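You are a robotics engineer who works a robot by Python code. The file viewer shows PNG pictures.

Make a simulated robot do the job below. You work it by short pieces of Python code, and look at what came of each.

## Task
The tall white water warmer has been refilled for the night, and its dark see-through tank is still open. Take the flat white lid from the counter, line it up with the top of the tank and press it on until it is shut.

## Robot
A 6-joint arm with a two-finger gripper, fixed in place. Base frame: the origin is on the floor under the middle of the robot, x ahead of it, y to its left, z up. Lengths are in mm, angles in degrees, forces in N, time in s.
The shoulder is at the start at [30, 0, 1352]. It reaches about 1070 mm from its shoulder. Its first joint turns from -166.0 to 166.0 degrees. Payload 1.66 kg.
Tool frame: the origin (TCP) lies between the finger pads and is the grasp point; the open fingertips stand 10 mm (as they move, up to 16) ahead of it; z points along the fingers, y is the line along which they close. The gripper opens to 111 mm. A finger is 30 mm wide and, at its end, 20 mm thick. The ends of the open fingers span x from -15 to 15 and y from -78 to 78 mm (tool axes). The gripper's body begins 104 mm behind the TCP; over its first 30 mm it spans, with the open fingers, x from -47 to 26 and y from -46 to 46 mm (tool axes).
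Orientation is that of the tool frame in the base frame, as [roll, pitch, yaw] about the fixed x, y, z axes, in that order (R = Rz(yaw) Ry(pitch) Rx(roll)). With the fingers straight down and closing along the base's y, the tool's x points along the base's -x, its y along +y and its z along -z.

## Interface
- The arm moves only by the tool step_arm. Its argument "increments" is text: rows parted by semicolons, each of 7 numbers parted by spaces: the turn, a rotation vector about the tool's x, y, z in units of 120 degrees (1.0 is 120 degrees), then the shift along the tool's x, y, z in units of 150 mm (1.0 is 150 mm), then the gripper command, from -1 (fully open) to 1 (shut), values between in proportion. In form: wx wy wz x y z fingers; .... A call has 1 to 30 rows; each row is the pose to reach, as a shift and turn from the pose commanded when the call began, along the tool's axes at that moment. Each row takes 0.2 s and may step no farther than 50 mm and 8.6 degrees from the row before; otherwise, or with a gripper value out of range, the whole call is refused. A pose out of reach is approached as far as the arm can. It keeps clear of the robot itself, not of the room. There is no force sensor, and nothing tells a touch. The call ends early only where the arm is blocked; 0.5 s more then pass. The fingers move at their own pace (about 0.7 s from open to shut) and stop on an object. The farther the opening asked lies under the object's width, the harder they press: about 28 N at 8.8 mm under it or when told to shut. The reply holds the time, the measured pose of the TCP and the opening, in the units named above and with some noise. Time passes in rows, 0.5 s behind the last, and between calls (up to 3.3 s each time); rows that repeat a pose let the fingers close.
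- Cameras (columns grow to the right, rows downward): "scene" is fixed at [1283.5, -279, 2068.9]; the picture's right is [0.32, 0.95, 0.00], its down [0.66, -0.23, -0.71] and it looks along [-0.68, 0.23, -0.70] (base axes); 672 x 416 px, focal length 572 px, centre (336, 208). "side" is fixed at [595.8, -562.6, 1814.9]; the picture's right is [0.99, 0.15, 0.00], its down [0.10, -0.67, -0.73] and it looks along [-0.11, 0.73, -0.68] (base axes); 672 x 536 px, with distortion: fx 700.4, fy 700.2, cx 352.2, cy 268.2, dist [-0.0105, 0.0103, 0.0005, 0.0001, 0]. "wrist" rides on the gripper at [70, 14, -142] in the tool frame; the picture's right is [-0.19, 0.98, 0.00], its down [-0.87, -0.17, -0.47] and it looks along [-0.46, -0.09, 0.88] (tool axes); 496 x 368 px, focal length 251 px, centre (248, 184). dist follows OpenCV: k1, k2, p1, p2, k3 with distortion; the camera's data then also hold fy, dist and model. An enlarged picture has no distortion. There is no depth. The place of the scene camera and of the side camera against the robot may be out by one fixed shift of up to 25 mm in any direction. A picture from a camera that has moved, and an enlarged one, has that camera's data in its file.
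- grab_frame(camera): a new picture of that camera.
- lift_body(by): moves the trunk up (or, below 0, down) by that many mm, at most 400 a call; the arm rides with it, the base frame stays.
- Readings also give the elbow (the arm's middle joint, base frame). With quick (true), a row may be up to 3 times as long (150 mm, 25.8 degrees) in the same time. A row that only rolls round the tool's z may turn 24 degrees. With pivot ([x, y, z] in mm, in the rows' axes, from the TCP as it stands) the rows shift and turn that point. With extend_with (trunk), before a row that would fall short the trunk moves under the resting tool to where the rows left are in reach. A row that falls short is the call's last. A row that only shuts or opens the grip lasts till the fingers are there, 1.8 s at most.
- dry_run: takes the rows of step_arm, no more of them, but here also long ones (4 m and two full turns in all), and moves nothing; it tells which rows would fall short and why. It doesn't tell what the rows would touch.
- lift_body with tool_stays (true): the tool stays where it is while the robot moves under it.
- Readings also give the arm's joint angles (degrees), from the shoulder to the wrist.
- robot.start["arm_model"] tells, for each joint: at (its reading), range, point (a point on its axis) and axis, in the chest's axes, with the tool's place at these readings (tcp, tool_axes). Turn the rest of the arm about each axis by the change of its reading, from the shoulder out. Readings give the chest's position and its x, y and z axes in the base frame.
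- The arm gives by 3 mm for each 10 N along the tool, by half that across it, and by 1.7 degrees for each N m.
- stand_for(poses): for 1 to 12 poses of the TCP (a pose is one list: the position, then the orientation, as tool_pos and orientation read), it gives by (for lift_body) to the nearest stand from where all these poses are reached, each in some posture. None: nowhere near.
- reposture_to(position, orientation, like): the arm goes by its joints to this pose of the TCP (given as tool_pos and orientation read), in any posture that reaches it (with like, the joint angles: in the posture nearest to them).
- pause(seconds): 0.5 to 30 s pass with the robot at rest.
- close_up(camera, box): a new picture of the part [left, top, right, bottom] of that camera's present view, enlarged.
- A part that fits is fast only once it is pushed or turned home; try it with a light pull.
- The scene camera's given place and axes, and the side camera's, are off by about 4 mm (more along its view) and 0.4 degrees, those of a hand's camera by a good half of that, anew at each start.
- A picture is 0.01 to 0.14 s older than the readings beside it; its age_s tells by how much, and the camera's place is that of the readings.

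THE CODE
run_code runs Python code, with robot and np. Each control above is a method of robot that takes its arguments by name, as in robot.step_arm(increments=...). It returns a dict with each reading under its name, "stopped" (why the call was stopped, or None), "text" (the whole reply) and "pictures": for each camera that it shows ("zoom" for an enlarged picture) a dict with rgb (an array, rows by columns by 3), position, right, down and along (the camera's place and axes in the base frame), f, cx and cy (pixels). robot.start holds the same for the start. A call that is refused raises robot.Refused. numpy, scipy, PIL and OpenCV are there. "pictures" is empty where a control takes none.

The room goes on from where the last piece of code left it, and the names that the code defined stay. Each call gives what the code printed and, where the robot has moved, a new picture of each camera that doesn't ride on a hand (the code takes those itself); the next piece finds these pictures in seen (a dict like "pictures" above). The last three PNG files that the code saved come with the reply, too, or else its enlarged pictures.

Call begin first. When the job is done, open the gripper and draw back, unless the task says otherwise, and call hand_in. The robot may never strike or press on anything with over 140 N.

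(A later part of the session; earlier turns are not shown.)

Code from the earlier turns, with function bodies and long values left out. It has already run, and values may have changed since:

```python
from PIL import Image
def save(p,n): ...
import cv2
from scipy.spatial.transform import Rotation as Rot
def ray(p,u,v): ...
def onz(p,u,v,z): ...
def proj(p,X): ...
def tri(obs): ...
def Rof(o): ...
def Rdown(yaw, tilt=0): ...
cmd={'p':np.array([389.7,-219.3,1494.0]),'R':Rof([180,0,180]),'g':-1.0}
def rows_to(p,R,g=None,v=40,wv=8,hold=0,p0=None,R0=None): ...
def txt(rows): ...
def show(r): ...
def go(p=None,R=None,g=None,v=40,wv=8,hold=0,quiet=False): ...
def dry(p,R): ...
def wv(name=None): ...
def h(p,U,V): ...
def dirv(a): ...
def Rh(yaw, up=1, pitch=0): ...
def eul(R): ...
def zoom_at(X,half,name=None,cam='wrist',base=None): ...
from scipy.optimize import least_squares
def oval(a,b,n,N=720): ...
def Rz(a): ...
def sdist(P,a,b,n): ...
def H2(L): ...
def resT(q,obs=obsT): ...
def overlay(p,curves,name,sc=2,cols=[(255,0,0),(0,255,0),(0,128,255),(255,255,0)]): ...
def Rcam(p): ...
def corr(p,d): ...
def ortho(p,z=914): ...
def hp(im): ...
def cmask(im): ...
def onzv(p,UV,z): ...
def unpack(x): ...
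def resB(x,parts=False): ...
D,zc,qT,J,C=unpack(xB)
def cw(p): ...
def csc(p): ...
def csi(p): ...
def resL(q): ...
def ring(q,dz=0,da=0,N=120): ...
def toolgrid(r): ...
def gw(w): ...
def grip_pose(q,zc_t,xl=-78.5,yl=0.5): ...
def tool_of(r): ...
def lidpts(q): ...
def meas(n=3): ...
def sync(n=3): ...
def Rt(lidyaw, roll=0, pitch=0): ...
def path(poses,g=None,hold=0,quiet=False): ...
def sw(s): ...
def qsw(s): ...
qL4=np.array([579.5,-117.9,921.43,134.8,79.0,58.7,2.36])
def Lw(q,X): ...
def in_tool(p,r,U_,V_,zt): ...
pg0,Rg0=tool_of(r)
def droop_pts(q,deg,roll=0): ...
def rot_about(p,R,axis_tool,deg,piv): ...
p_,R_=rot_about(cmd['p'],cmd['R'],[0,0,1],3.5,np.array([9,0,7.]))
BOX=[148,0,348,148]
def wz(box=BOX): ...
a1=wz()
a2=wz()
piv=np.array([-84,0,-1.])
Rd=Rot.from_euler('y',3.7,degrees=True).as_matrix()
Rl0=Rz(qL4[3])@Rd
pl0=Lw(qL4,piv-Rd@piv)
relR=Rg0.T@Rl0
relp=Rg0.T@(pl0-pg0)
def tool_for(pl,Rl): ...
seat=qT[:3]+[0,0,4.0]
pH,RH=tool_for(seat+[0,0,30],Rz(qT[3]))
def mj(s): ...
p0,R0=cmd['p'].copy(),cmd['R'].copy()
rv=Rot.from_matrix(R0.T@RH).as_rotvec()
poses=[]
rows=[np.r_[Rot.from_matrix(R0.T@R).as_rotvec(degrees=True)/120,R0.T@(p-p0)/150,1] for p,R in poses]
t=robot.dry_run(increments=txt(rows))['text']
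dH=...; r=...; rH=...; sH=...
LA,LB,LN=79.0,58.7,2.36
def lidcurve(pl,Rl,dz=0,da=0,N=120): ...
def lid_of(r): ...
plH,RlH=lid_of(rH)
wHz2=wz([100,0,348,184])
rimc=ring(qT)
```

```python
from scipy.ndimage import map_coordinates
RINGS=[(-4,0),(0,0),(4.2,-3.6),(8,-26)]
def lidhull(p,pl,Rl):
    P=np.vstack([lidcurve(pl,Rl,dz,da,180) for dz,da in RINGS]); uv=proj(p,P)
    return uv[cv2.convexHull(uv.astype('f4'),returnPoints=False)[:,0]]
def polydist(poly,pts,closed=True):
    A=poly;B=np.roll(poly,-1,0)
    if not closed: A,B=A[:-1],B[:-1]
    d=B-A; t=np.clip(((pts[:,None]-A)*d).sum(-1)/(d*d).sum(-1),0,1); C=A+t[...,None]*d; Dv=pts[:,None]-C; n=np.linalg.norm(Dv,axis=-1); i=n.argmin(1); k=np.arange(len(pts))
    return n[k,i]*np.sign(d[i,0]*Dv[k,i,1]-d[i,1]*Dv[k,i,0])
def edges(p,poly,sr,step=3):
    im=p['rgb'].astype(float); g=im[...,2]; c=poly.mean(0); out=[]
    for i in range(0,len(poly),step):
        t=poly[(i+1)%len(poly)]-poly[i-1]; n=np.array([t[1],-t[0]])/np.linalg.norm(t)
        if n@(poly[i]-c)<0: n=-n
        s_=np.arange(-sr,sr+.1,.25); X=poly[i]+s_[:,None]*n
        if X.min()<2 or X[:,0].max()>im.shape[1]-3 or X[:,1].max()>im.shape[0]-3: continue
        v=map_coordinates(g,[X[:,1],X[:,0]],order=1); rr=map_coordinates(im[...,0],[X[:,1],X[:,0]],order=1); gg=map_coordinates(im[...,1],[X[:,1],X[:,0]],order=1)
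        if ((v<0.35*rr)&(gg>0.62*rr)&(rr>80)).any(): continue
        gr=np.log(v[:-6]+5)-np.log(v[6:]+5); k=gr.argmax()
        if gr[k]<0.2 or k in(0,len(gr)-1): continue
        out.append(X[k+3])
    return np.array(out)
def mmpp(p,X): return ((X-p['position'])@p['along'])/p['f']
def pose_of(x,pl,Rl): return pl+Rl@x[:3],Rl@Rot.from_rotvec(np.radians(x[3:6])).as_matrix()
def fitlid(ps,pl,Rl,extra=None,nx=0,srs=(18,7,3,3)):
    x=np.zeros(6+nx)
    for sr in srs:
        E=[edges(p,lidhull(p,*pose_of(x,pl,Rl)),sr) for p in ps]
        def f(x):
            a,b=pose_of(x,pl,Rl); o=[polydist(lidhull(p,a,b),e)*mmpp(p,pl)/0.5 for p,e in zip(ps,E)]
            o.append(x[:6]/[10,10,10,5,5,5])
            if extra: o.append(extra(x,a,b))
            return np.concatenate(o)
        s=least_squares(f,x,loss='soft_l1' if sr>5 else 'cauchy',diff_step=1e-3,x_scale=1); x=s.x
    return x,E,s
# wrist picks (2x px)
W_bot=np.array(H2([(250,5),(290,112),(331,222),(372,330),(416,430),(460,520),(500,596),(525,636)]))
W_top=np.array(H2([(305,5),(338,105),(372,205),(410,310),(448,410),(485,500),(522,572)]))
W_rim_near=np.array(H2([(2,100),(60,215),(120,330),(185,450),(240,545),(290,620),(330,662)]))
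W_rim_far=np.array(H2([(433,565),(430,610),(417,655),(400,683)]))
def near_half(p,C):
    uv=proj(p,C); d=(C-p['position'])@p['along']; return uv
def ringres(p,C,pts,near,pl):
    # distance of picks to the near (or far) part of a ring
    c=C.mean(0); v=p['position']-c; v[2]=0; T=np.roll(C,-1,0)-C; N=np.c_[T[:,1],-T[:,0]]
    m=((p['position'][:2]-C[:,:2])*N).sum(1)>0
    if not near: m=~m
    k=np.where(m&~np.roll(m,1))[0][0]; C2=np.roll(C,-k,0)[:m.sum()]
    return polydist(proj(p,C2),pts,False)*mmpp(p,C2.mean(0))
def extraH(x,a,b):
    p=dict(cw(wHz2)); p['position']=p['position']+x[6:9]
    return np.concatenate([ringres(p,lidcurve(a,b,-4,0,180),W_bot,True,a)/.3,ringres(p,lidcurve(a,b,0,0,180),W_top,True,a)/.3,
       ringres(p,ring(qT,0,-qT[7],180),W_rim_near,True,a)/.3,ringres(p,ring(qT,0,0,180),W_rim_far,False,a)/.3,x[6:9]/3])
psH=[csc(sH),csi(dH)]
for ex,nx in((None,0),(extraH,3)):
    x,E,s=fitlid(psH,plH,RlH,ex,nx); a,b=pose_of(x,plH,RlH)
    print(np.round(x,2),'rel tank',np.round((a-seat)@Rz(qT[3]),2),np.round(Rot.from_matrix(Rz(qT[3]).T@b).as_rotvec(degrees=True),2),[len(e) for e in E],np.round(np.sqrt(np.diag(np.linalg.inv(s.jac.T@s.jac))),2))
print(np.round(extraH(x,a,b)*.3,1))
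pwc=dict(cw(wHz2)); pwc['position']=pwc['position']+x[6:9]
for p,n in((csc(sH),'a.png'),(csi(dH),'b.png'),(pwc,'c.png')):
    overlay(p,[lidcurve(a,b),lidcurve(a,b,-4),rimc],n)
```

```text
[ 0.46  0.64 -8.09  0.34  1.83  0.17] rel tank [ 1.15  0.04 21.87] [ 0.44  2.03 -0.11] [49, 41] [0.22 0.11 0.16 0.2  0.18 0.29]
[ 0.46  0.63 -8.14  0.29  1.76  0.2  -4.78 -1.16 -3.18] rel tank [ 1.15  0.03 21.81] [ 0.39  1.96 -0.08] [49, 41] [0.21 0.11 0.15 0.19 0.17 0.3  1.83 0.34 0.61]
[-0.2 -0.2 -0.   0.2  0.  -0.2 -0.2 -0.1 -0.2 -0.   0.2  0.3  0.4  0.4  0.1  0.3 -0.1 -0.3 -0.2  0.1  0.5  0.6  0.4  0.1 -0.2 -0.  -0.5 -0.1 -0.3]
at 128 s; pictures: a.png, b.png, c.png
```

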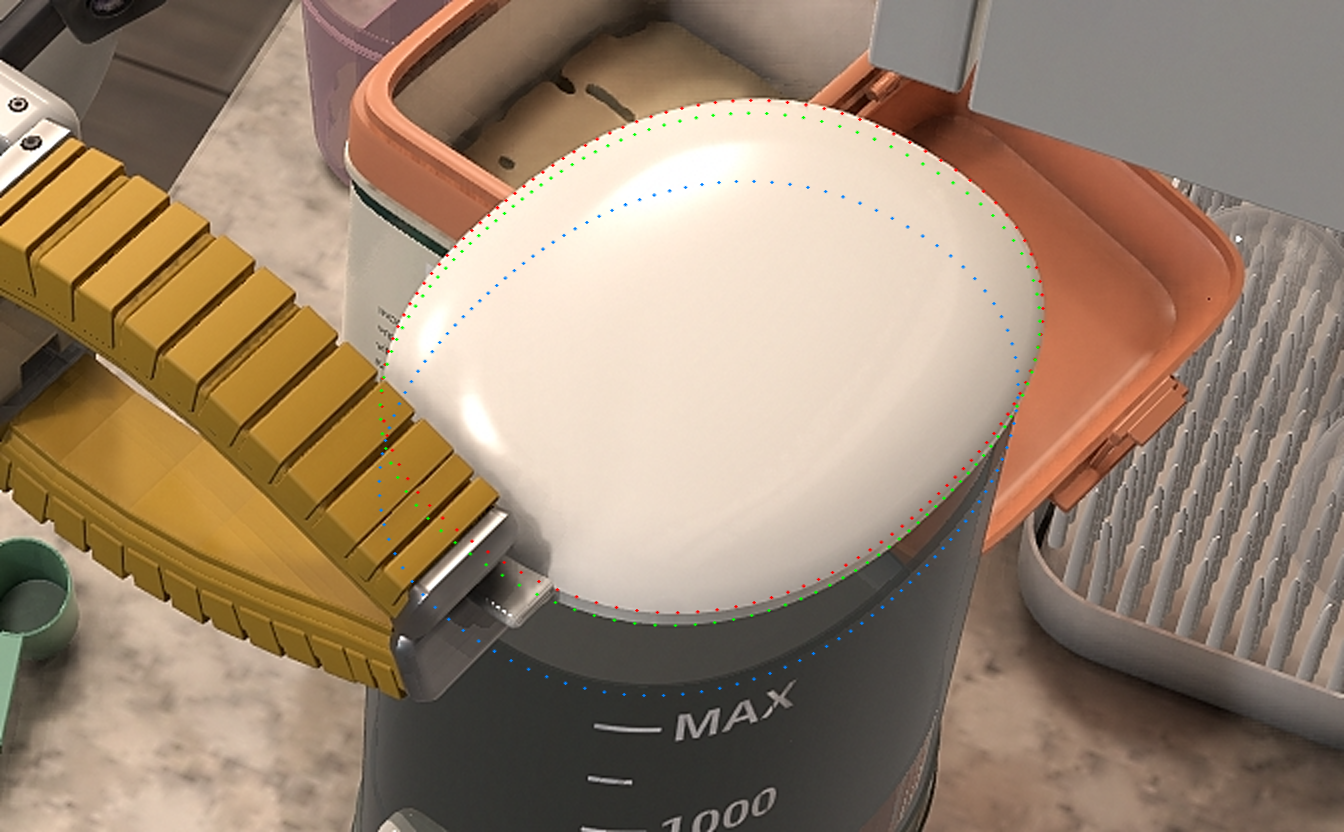

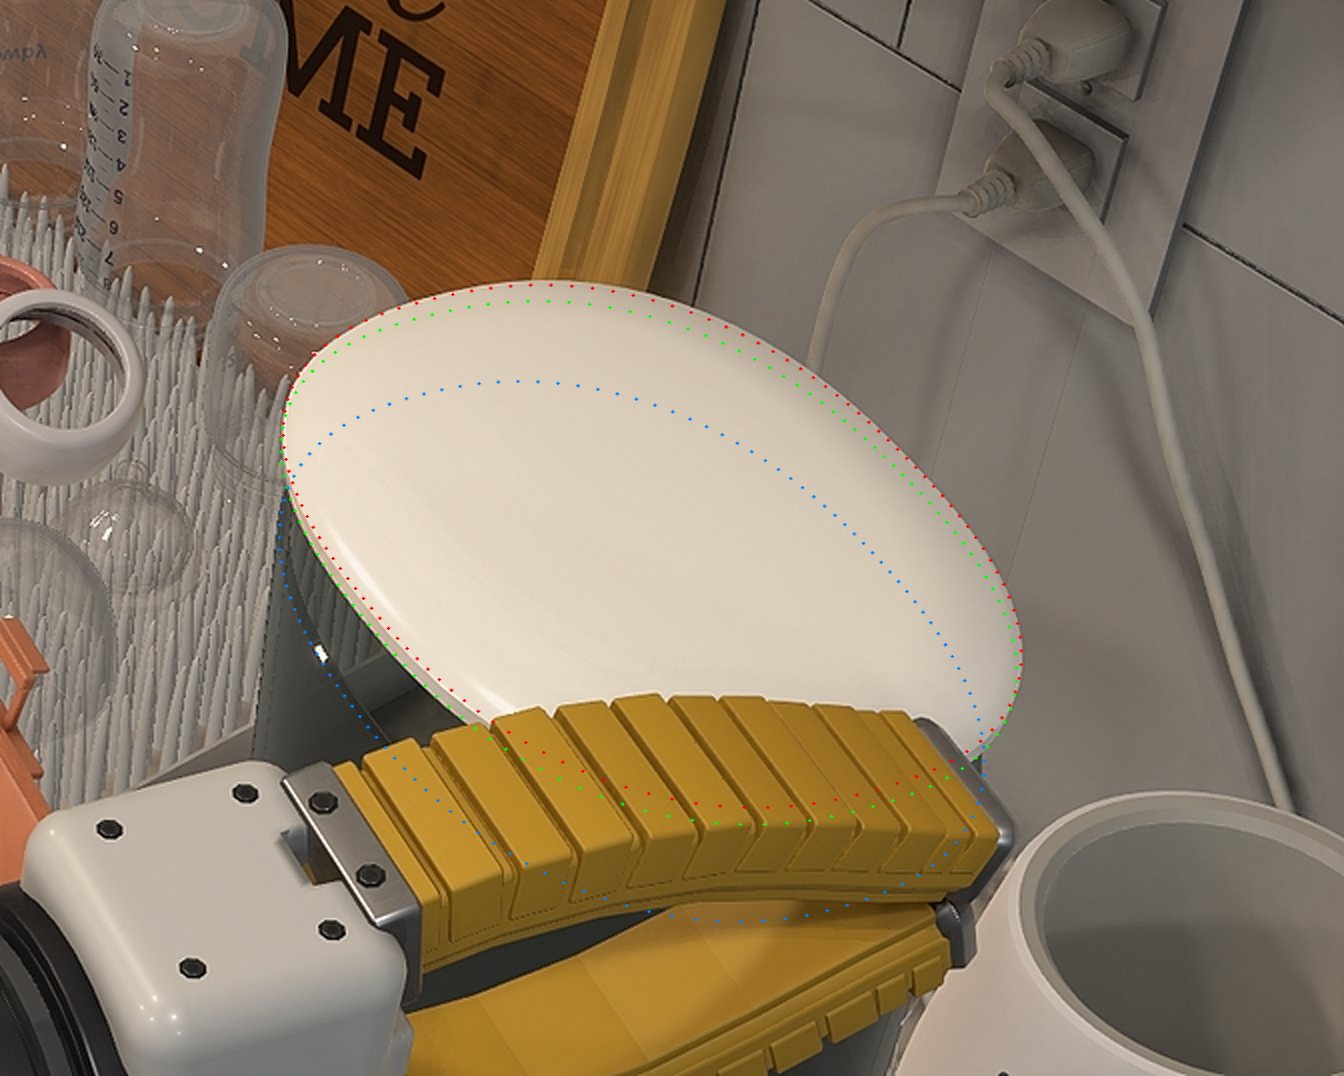

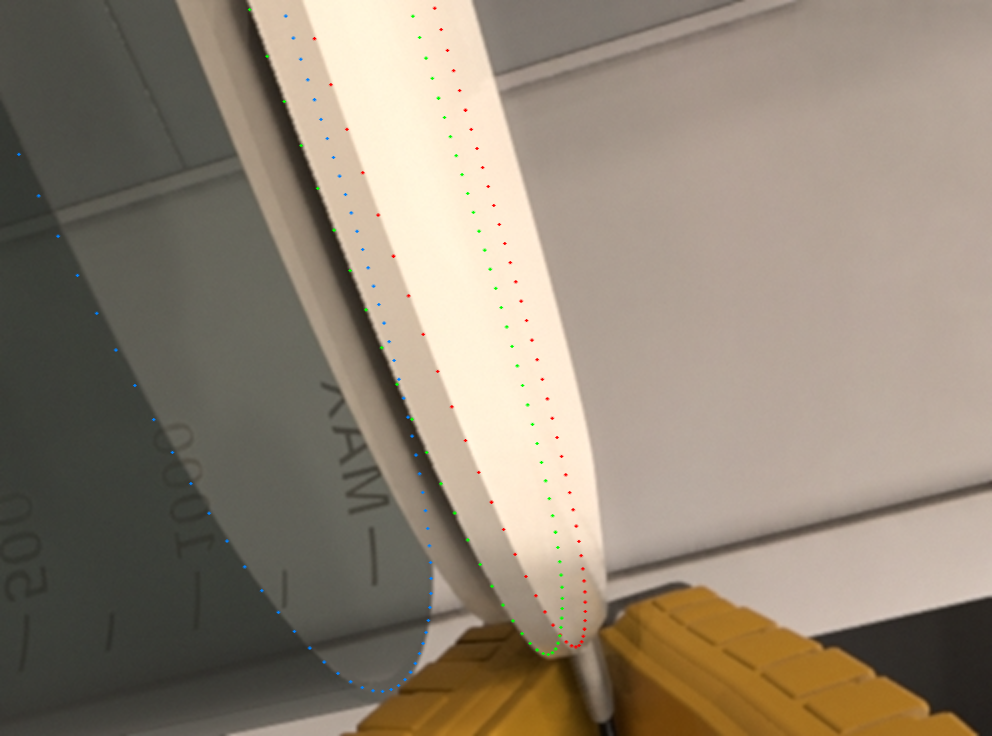

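```python
def lid_target(rel,roll=0,pitch=0,yaw=0):
    return seat+Rz(qT[3])@np.array(rel,float),Rz(qT[3])@Rot.from_rotvec(np.radians([roll,pitch,yaw])).as_matrix()
def move_lid(a,b,a2,b2):
    A=b2@b.T; return a2+A@(cmd['p']-a),A@cmd['R']
a2,b2=lid_target([-2.3,0,20],0,0.8); P1=move_lid(a,b,a2,b2)
a2,b2=lid_target([-2.3,0,10],0,0.8); P2=move_lid(a,b,a2,b2)
poses=[((cmd['p']+P1[0])/2,P1[1]),P1]+[(P1[0]+(P2[0]-P1[0])*k/4,P1[1]) for k in range(1,5)]
r=path(poses)
def look(a0,b0,names=('a.png','b.png','c.png'),srs=(10,5,3,3)):
    s_=zoom_at(seat+[0,0,5],62,None,'scene'); d_=zoom_at(seat+[0,0,5],90,None,'side'); w_=wz([120,0,340,163])
    x,E,s=fitlid([csc(s_),csi(d_)],a0,b0,srs=srs); a,b=pose_of(x,a0,b0)
    print('rel tank',np.round((a-seat)@Rz(qT[3]),2),np.round(Rot.from_matrix(Rz(qT[3]).T@b).as_rotvec(degrees=True),2),[len(e) for e in E],'rms',np.round(np.median(np.abs(s.fun))*.5,2))
    overlay(csc(s_),[lidcurve(a,b,-4,0,60),ring(qT,N=60)],names[0]); overlay(csi(d_),[lidcurve(a,b,-4,0,60),ring(qT,N=60)],names[1]); overlay(w_,[],names[2])
    return a,b,(s_,d_,w_)
a,b,V1=look(a2,b2)
```

```text
t 129.8 pos [735.5, -28.2, 1295.1] ori [89.7, -4.8, 119.3] w 0.9 J [17.1, 17.5, 0.0, 120.5, 90.4, 46.3, 4.5] elb [138.9, -33.4, 1471.1] trunk [-110.0, 480.0] stopped None
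  err [-0.7  0.2 -0.7] [ 0.05 -0.22 -0.32]
rel tank [-2.33 -0.2  10.82] [-0.26  0.59 -0.18] [52, 46] rms 0.15
at 130 s; pictures: scene, side, a.png, b.png, c.png
```

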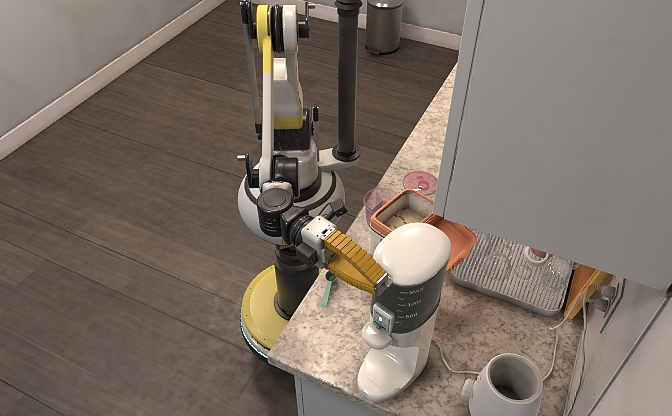

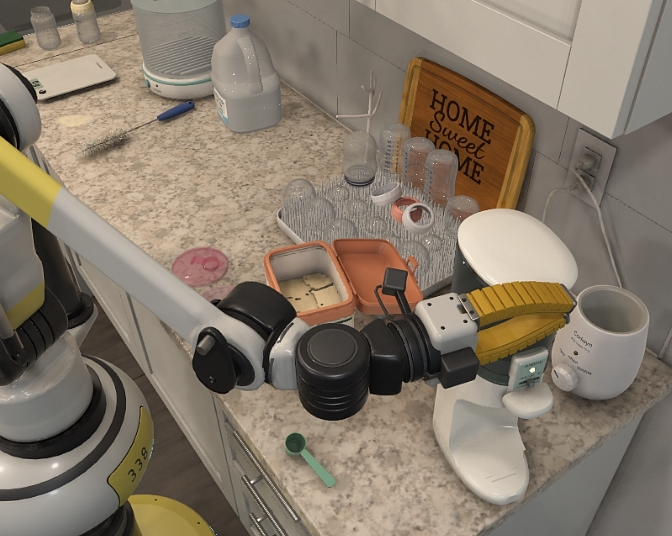

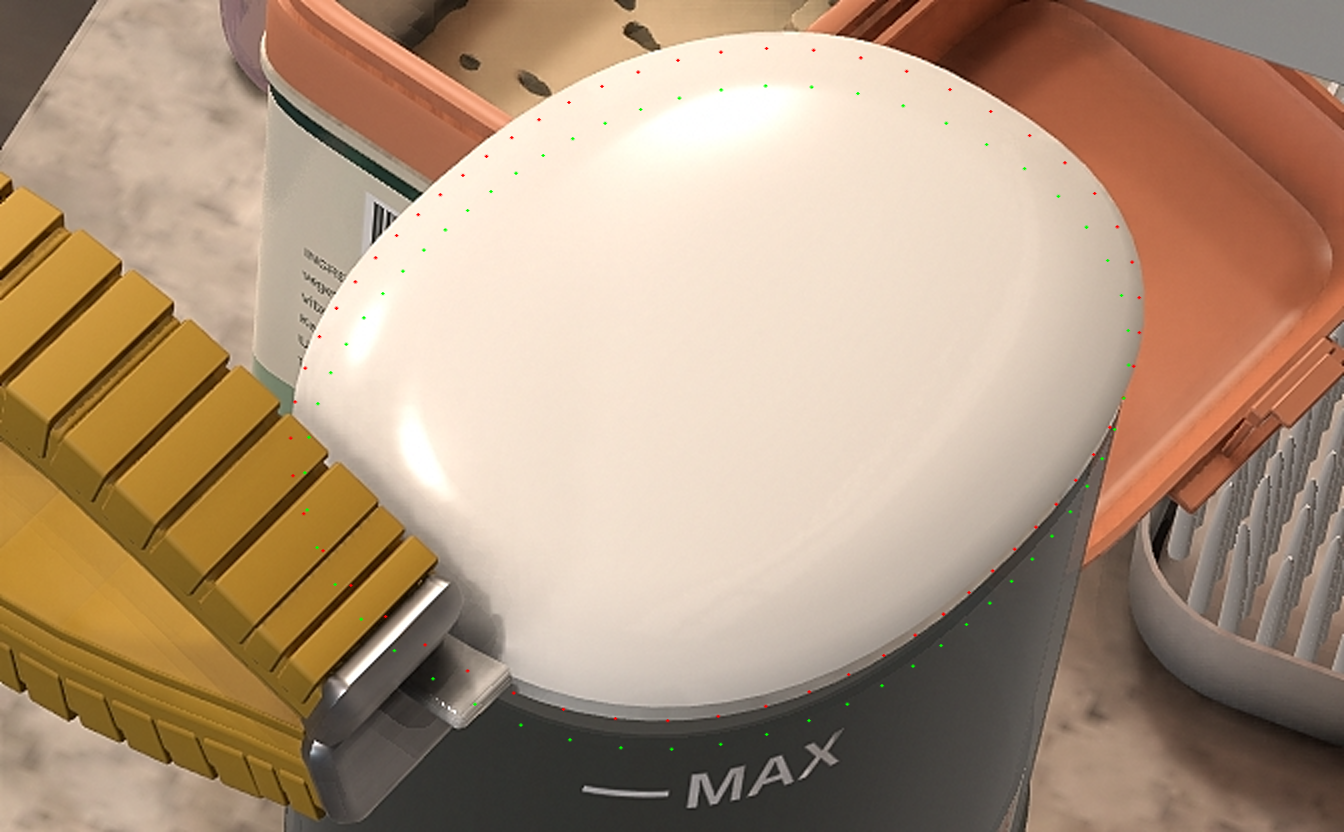

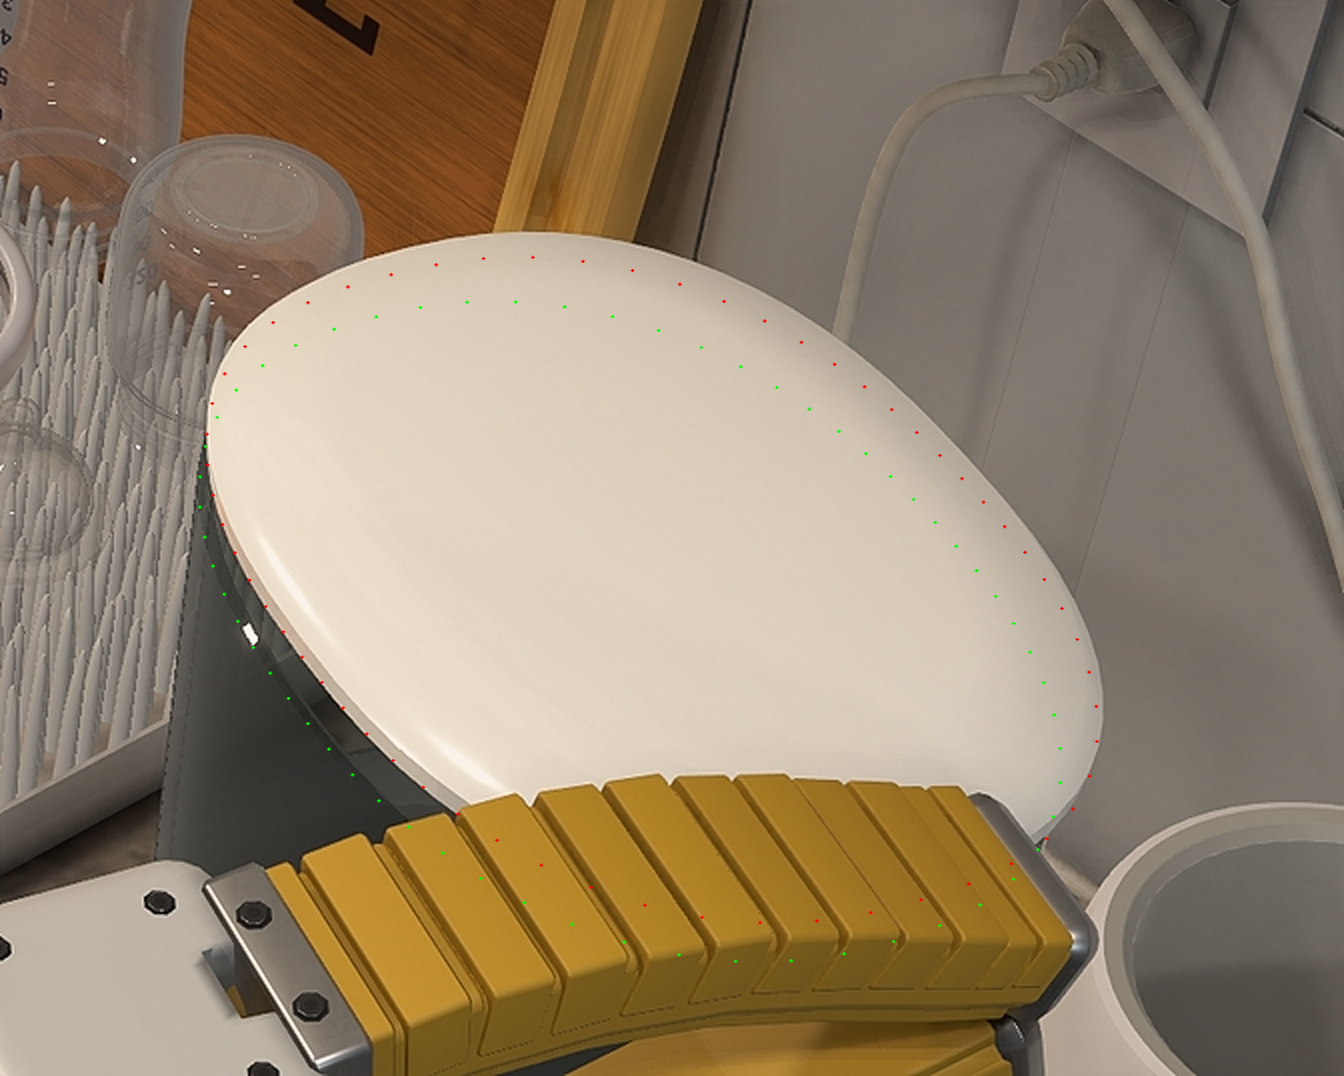

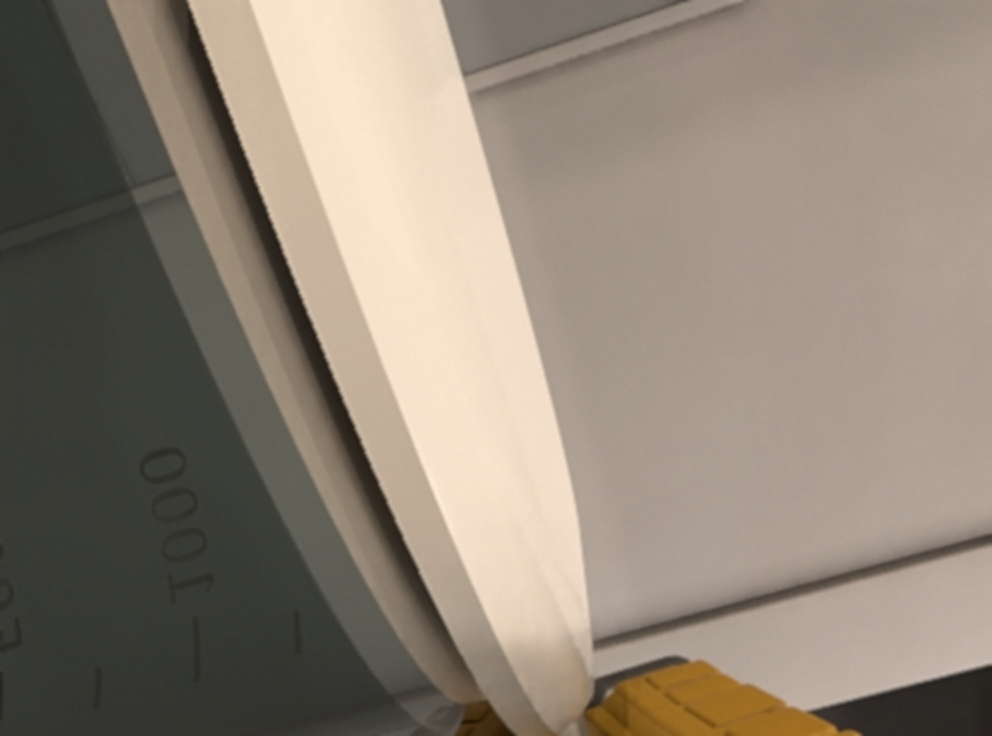

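```python
tg=[lid_target([-0.7,0,10],0,0.8)]+[lid_target([-0.7,0,z],0,0.8) for z in(9,7.5,6,4.5,3)]
r=path([move_lid(a,b,*t) for t in tg])
a,b,V2=look(*tg[-1])
```

```text
t 131.3 pos [735.4, -26.4, 1288.7] ori [90.2, -4.3, 119.8] w 0.9 J [17.1, 18.0, 0.0, 121.2, 89.8, 46.9, 4.5] elb [140.1, -33.3, 1467.8] trunk [-110.0, 480.0] stopped None
  err [-0.1  0.6  0.3] [-0.32 -0.15  0.04]
rel tank [-0.98  0.5   2.8 ] [0.11 1.06 0.32] [51, 47] rms 0.14
at 131 s; pictures: scene, side, a.png, b.png, c.png
```

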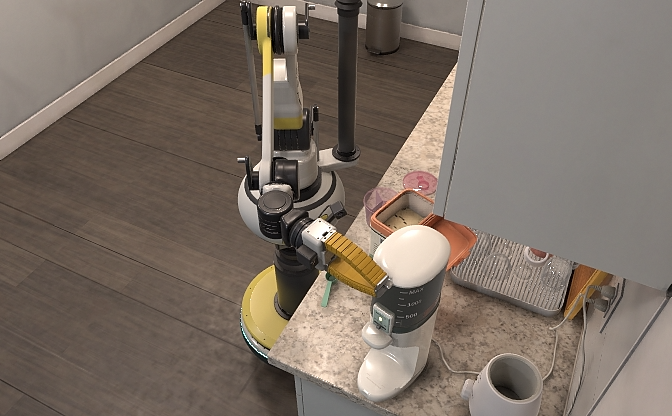

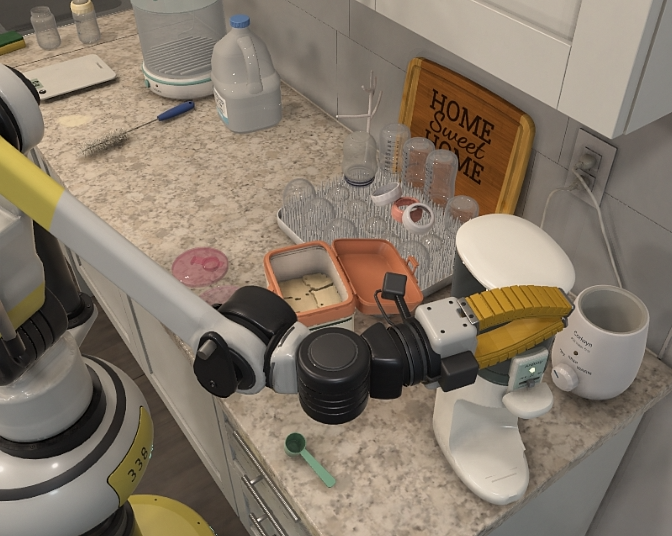

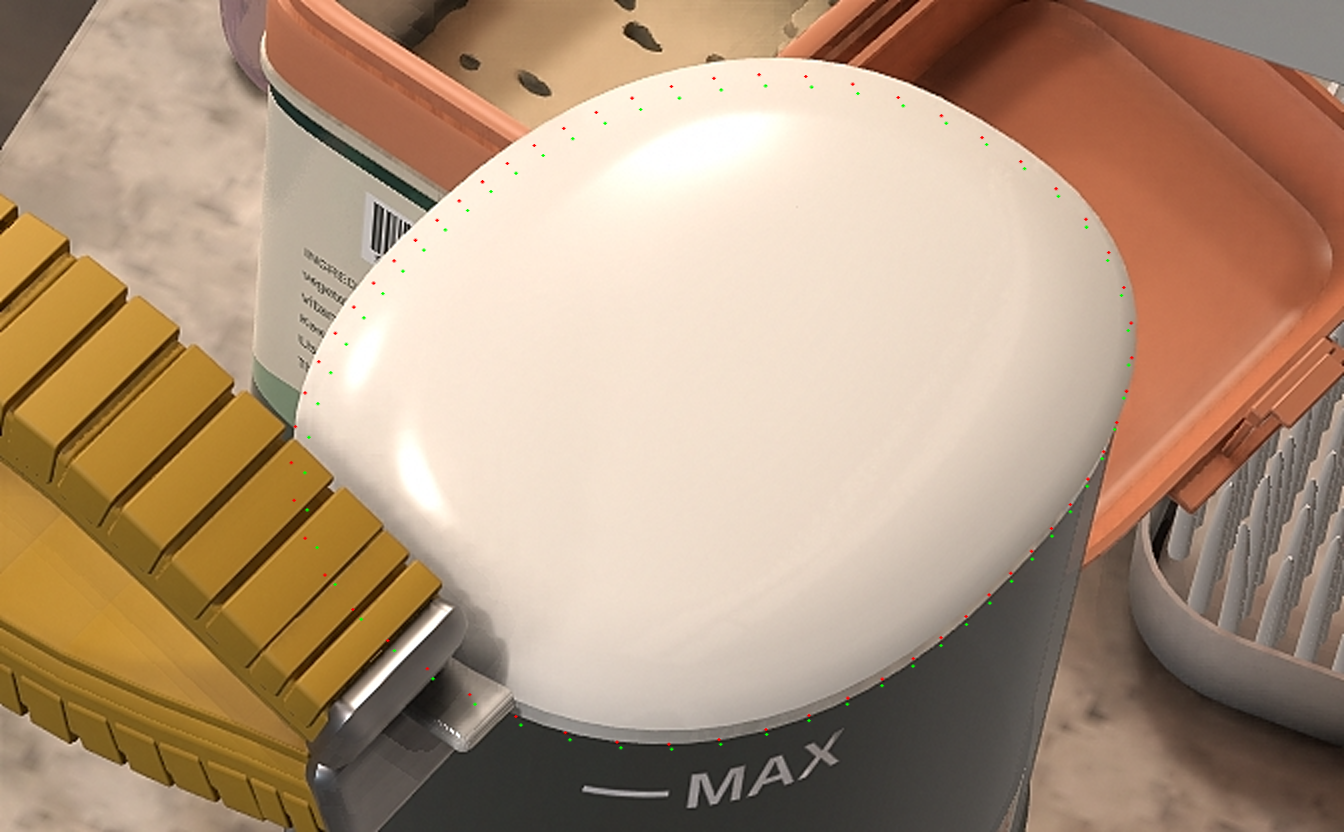

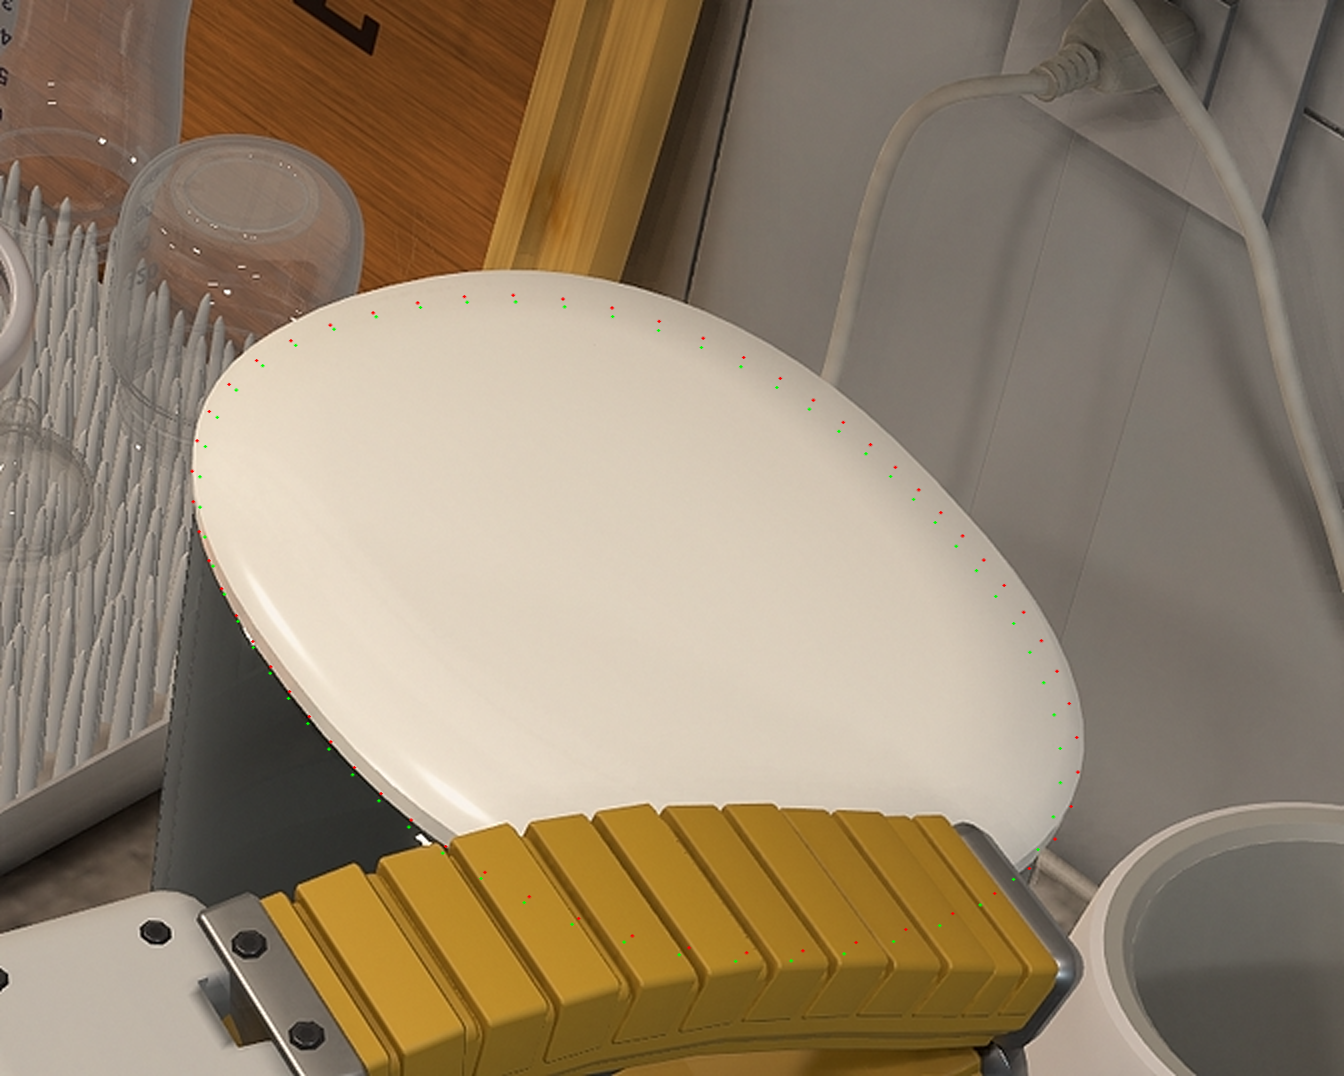

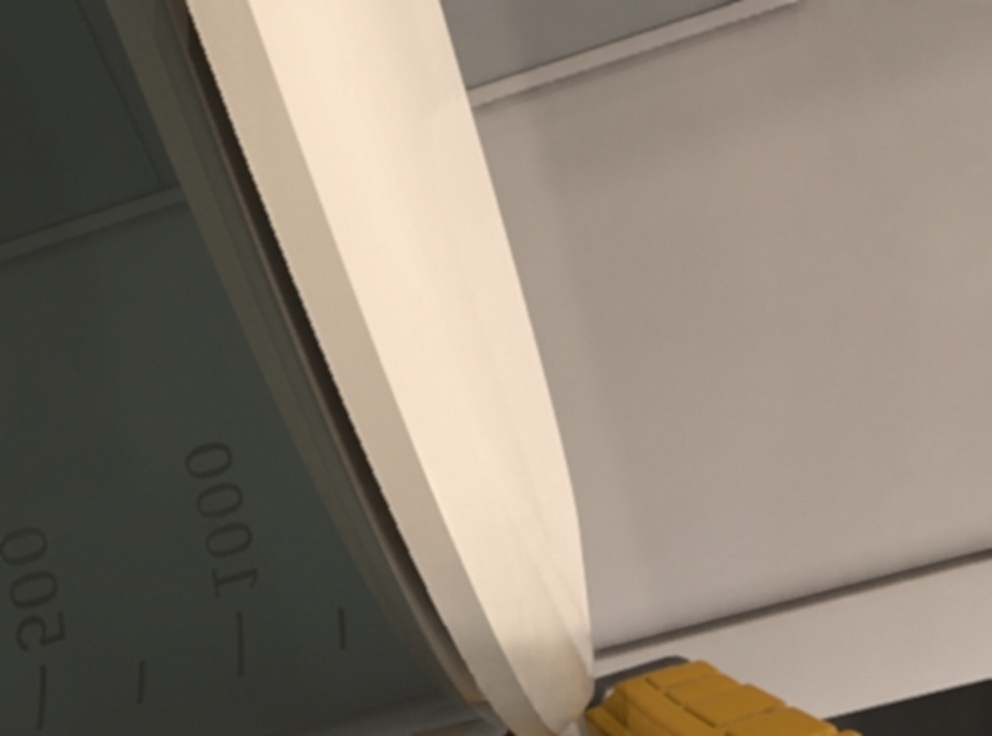

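```python
p1,R1=rot_about(cmd['p'],cmd['R'],[0,0,1],-1.5,np.array([9,0,7.]))
p1=p1+Rz(qT[3])@np.array([0.4,-0.3,-3.0])
r=go(p1,R1,v=1,wv=0.5,hold=1)
a,b,V3=look(*lid_target([-0.5,0,1]))
```

```text
t 132.2 pos [734.7, -25.6, 1285.4] ori [90.1, -2.9, 119.6] w 0.9 J [17.1, 18.2, 0.0, 121.7, 89.7, 46.9, 3.2] elb [139.9, -35.2, 1470.8] trunk [-110.0, 480.0] stopped None
  err [-0.9  0.9 -0.2] [-0.18 -0.19 -0.17]
rel tank [-1.07  0.49  1.1 ] [-0.19  0.22  0.37] [51, 47] rms 0.15
at 132 s; pictures: scene, side, a.png, b.png, c.png
```

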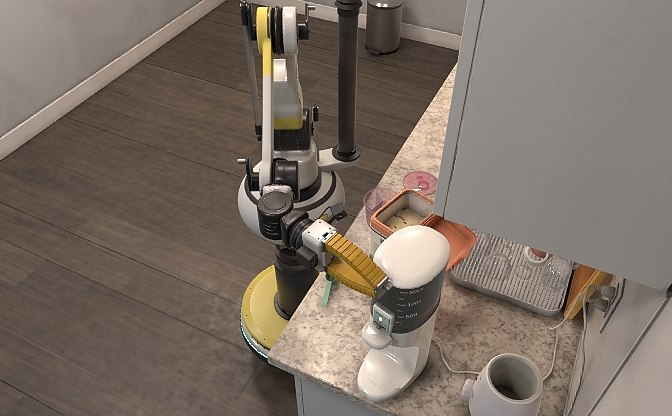

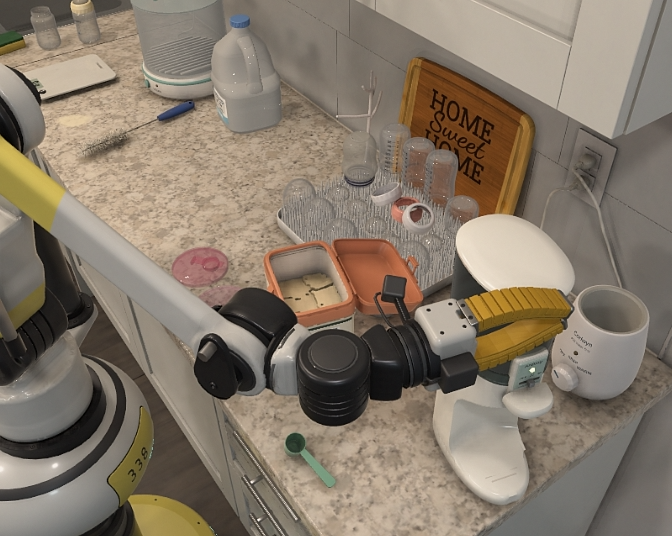

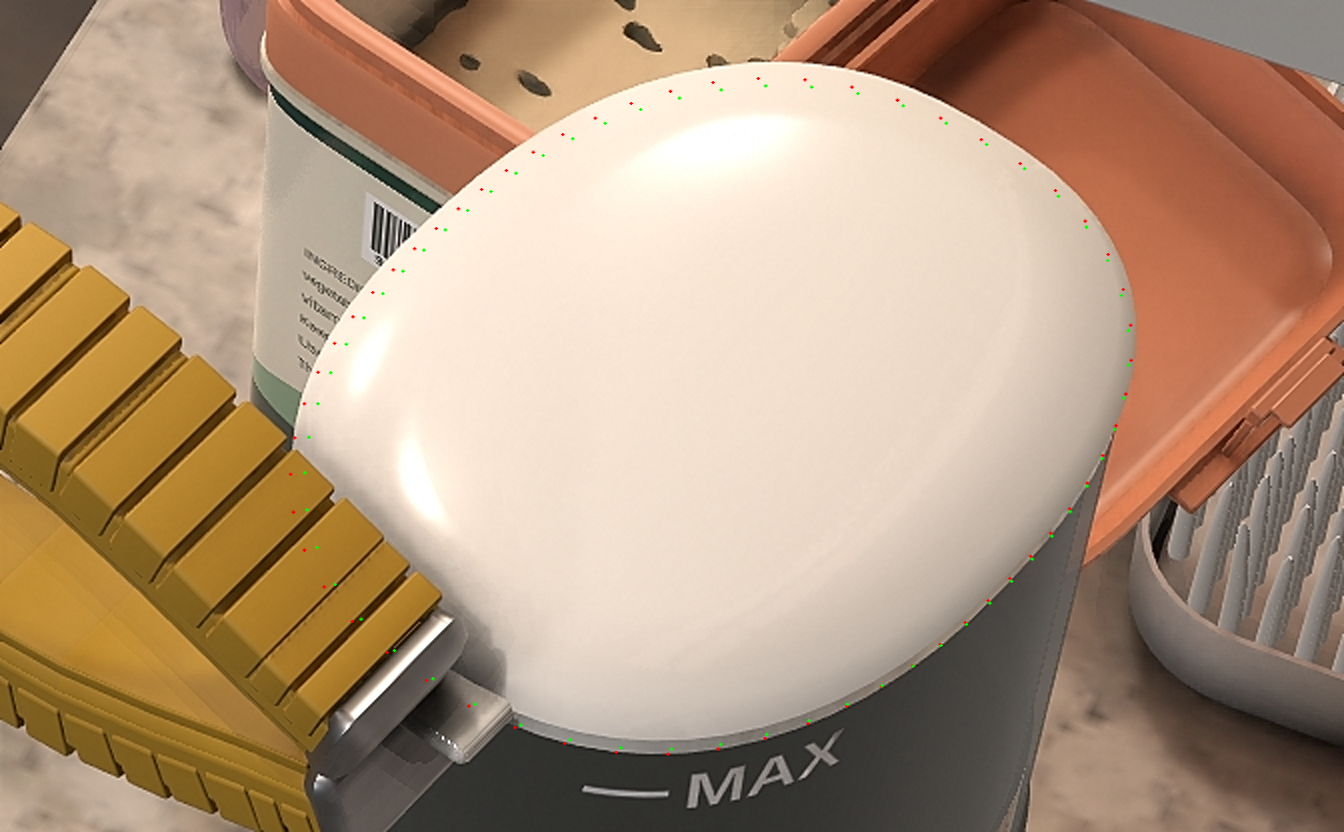

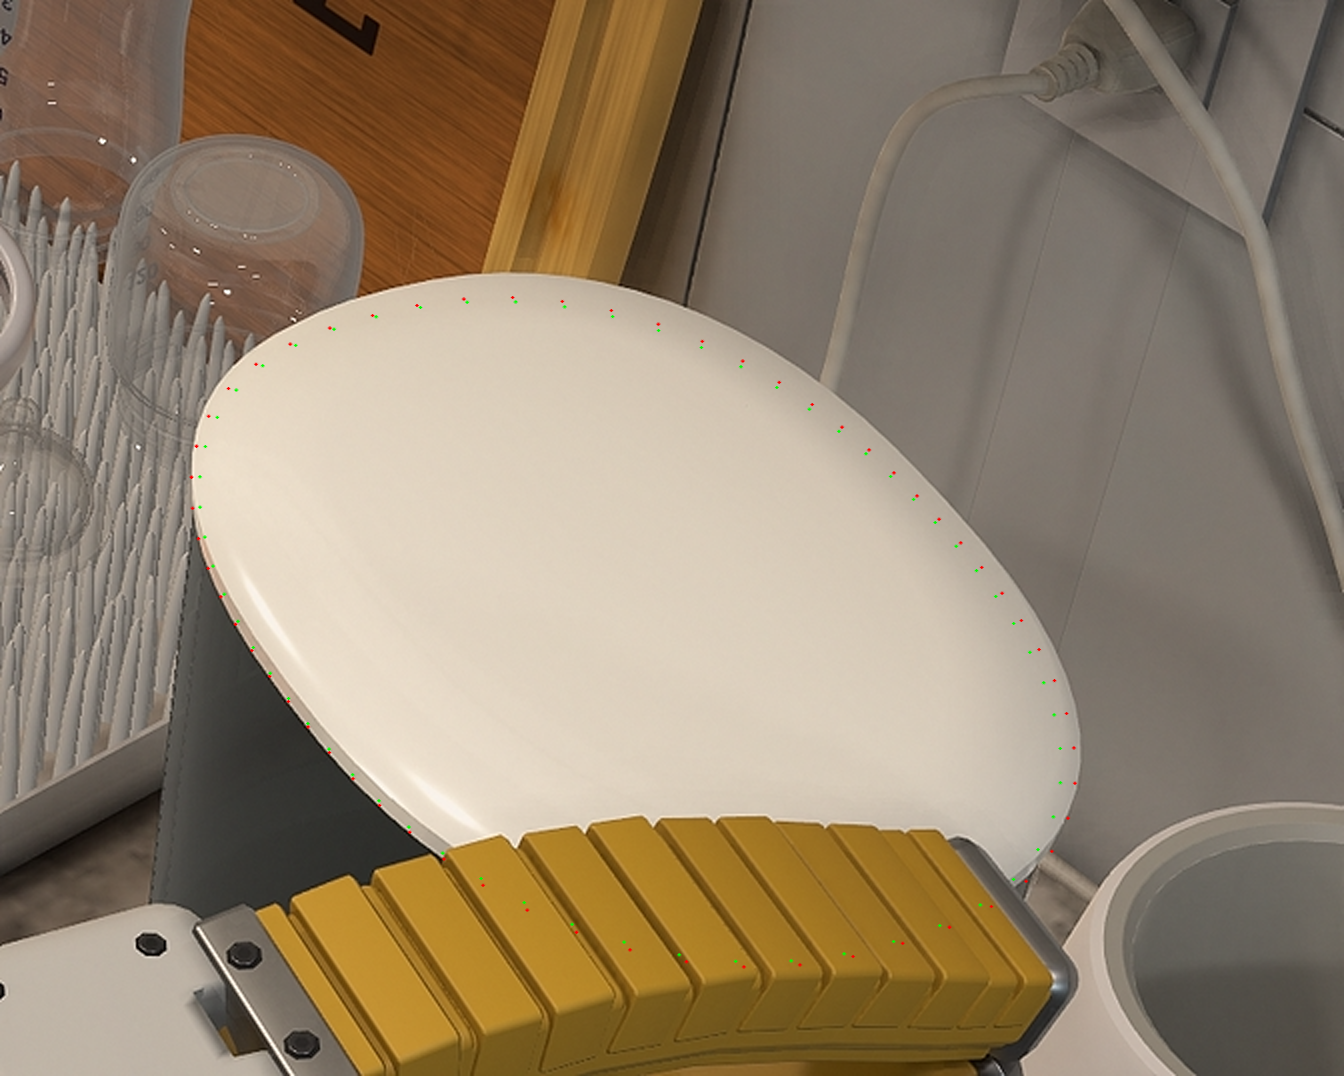

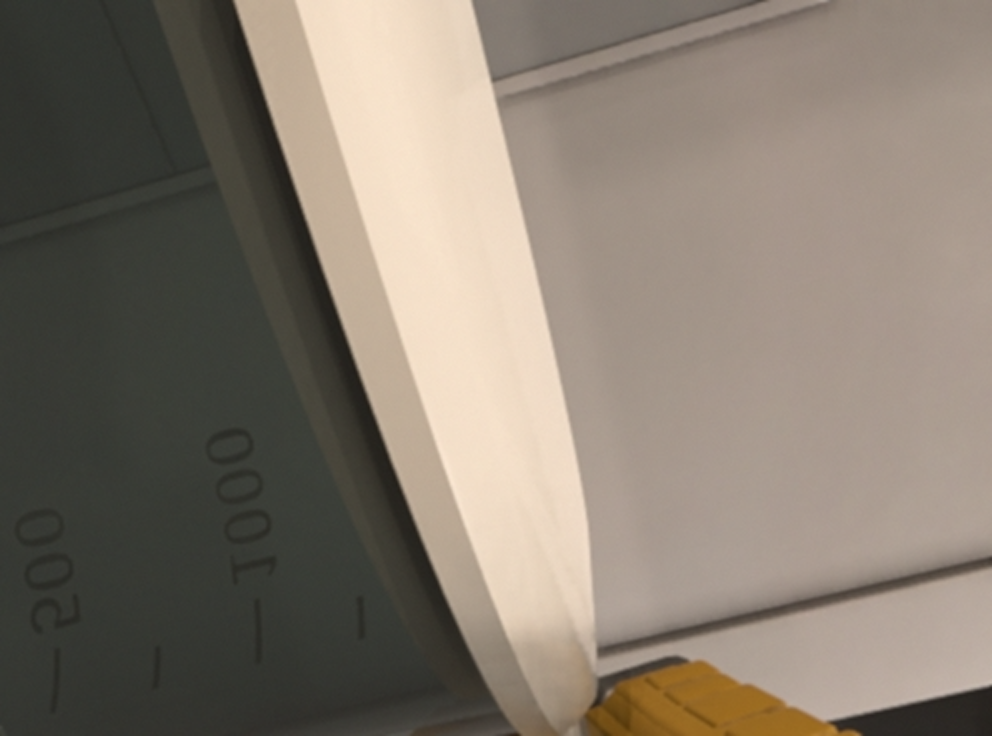

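```python
r=go(g=gw(18),hold=5)
ex=dirv(qT[3]); ez=dirv(qT[3]-90)
r=go(cmd['p']-ex*22,v=5,hold=1)
a,b,V4=look(*lid_target([-0.5,0,1]))
```

```text
t 134.0 pos [734.8, -25.6, 1285.4] ori [90.2, -2.9, 119.6] w 18.7 J [17.1, 18.2, 0.0, 121.7, 89.7, 46.9, 3.2] elb [139.9, -35.2, 1470.8] trunk [-110.0, 480.0] stopped None
  err [-0.8  0.9 -0.2] [-0.23 -0.1  -0.17]
t 135.5 pos [746.3, -44.7, 1286.6] ori [90.2, -2.9, 119.7] w 18.7 J [18.7, 20.3, 0.0, 120.8, 89.7, 48.5, 3.2] elb [154.5, -40.9, 1463.2] trunk [-110.0, 480.0] stopped None
  err [-0.2  0.9  1. ] [-0.23 -0.1  -0.07]
rel tank [-0.97  0.46  0.51] [-0.27 -0.15  0.4 ] [57, 48] rms 0.11
at 135 s; pictures: scene, side, a.png, b.png, c.png
```

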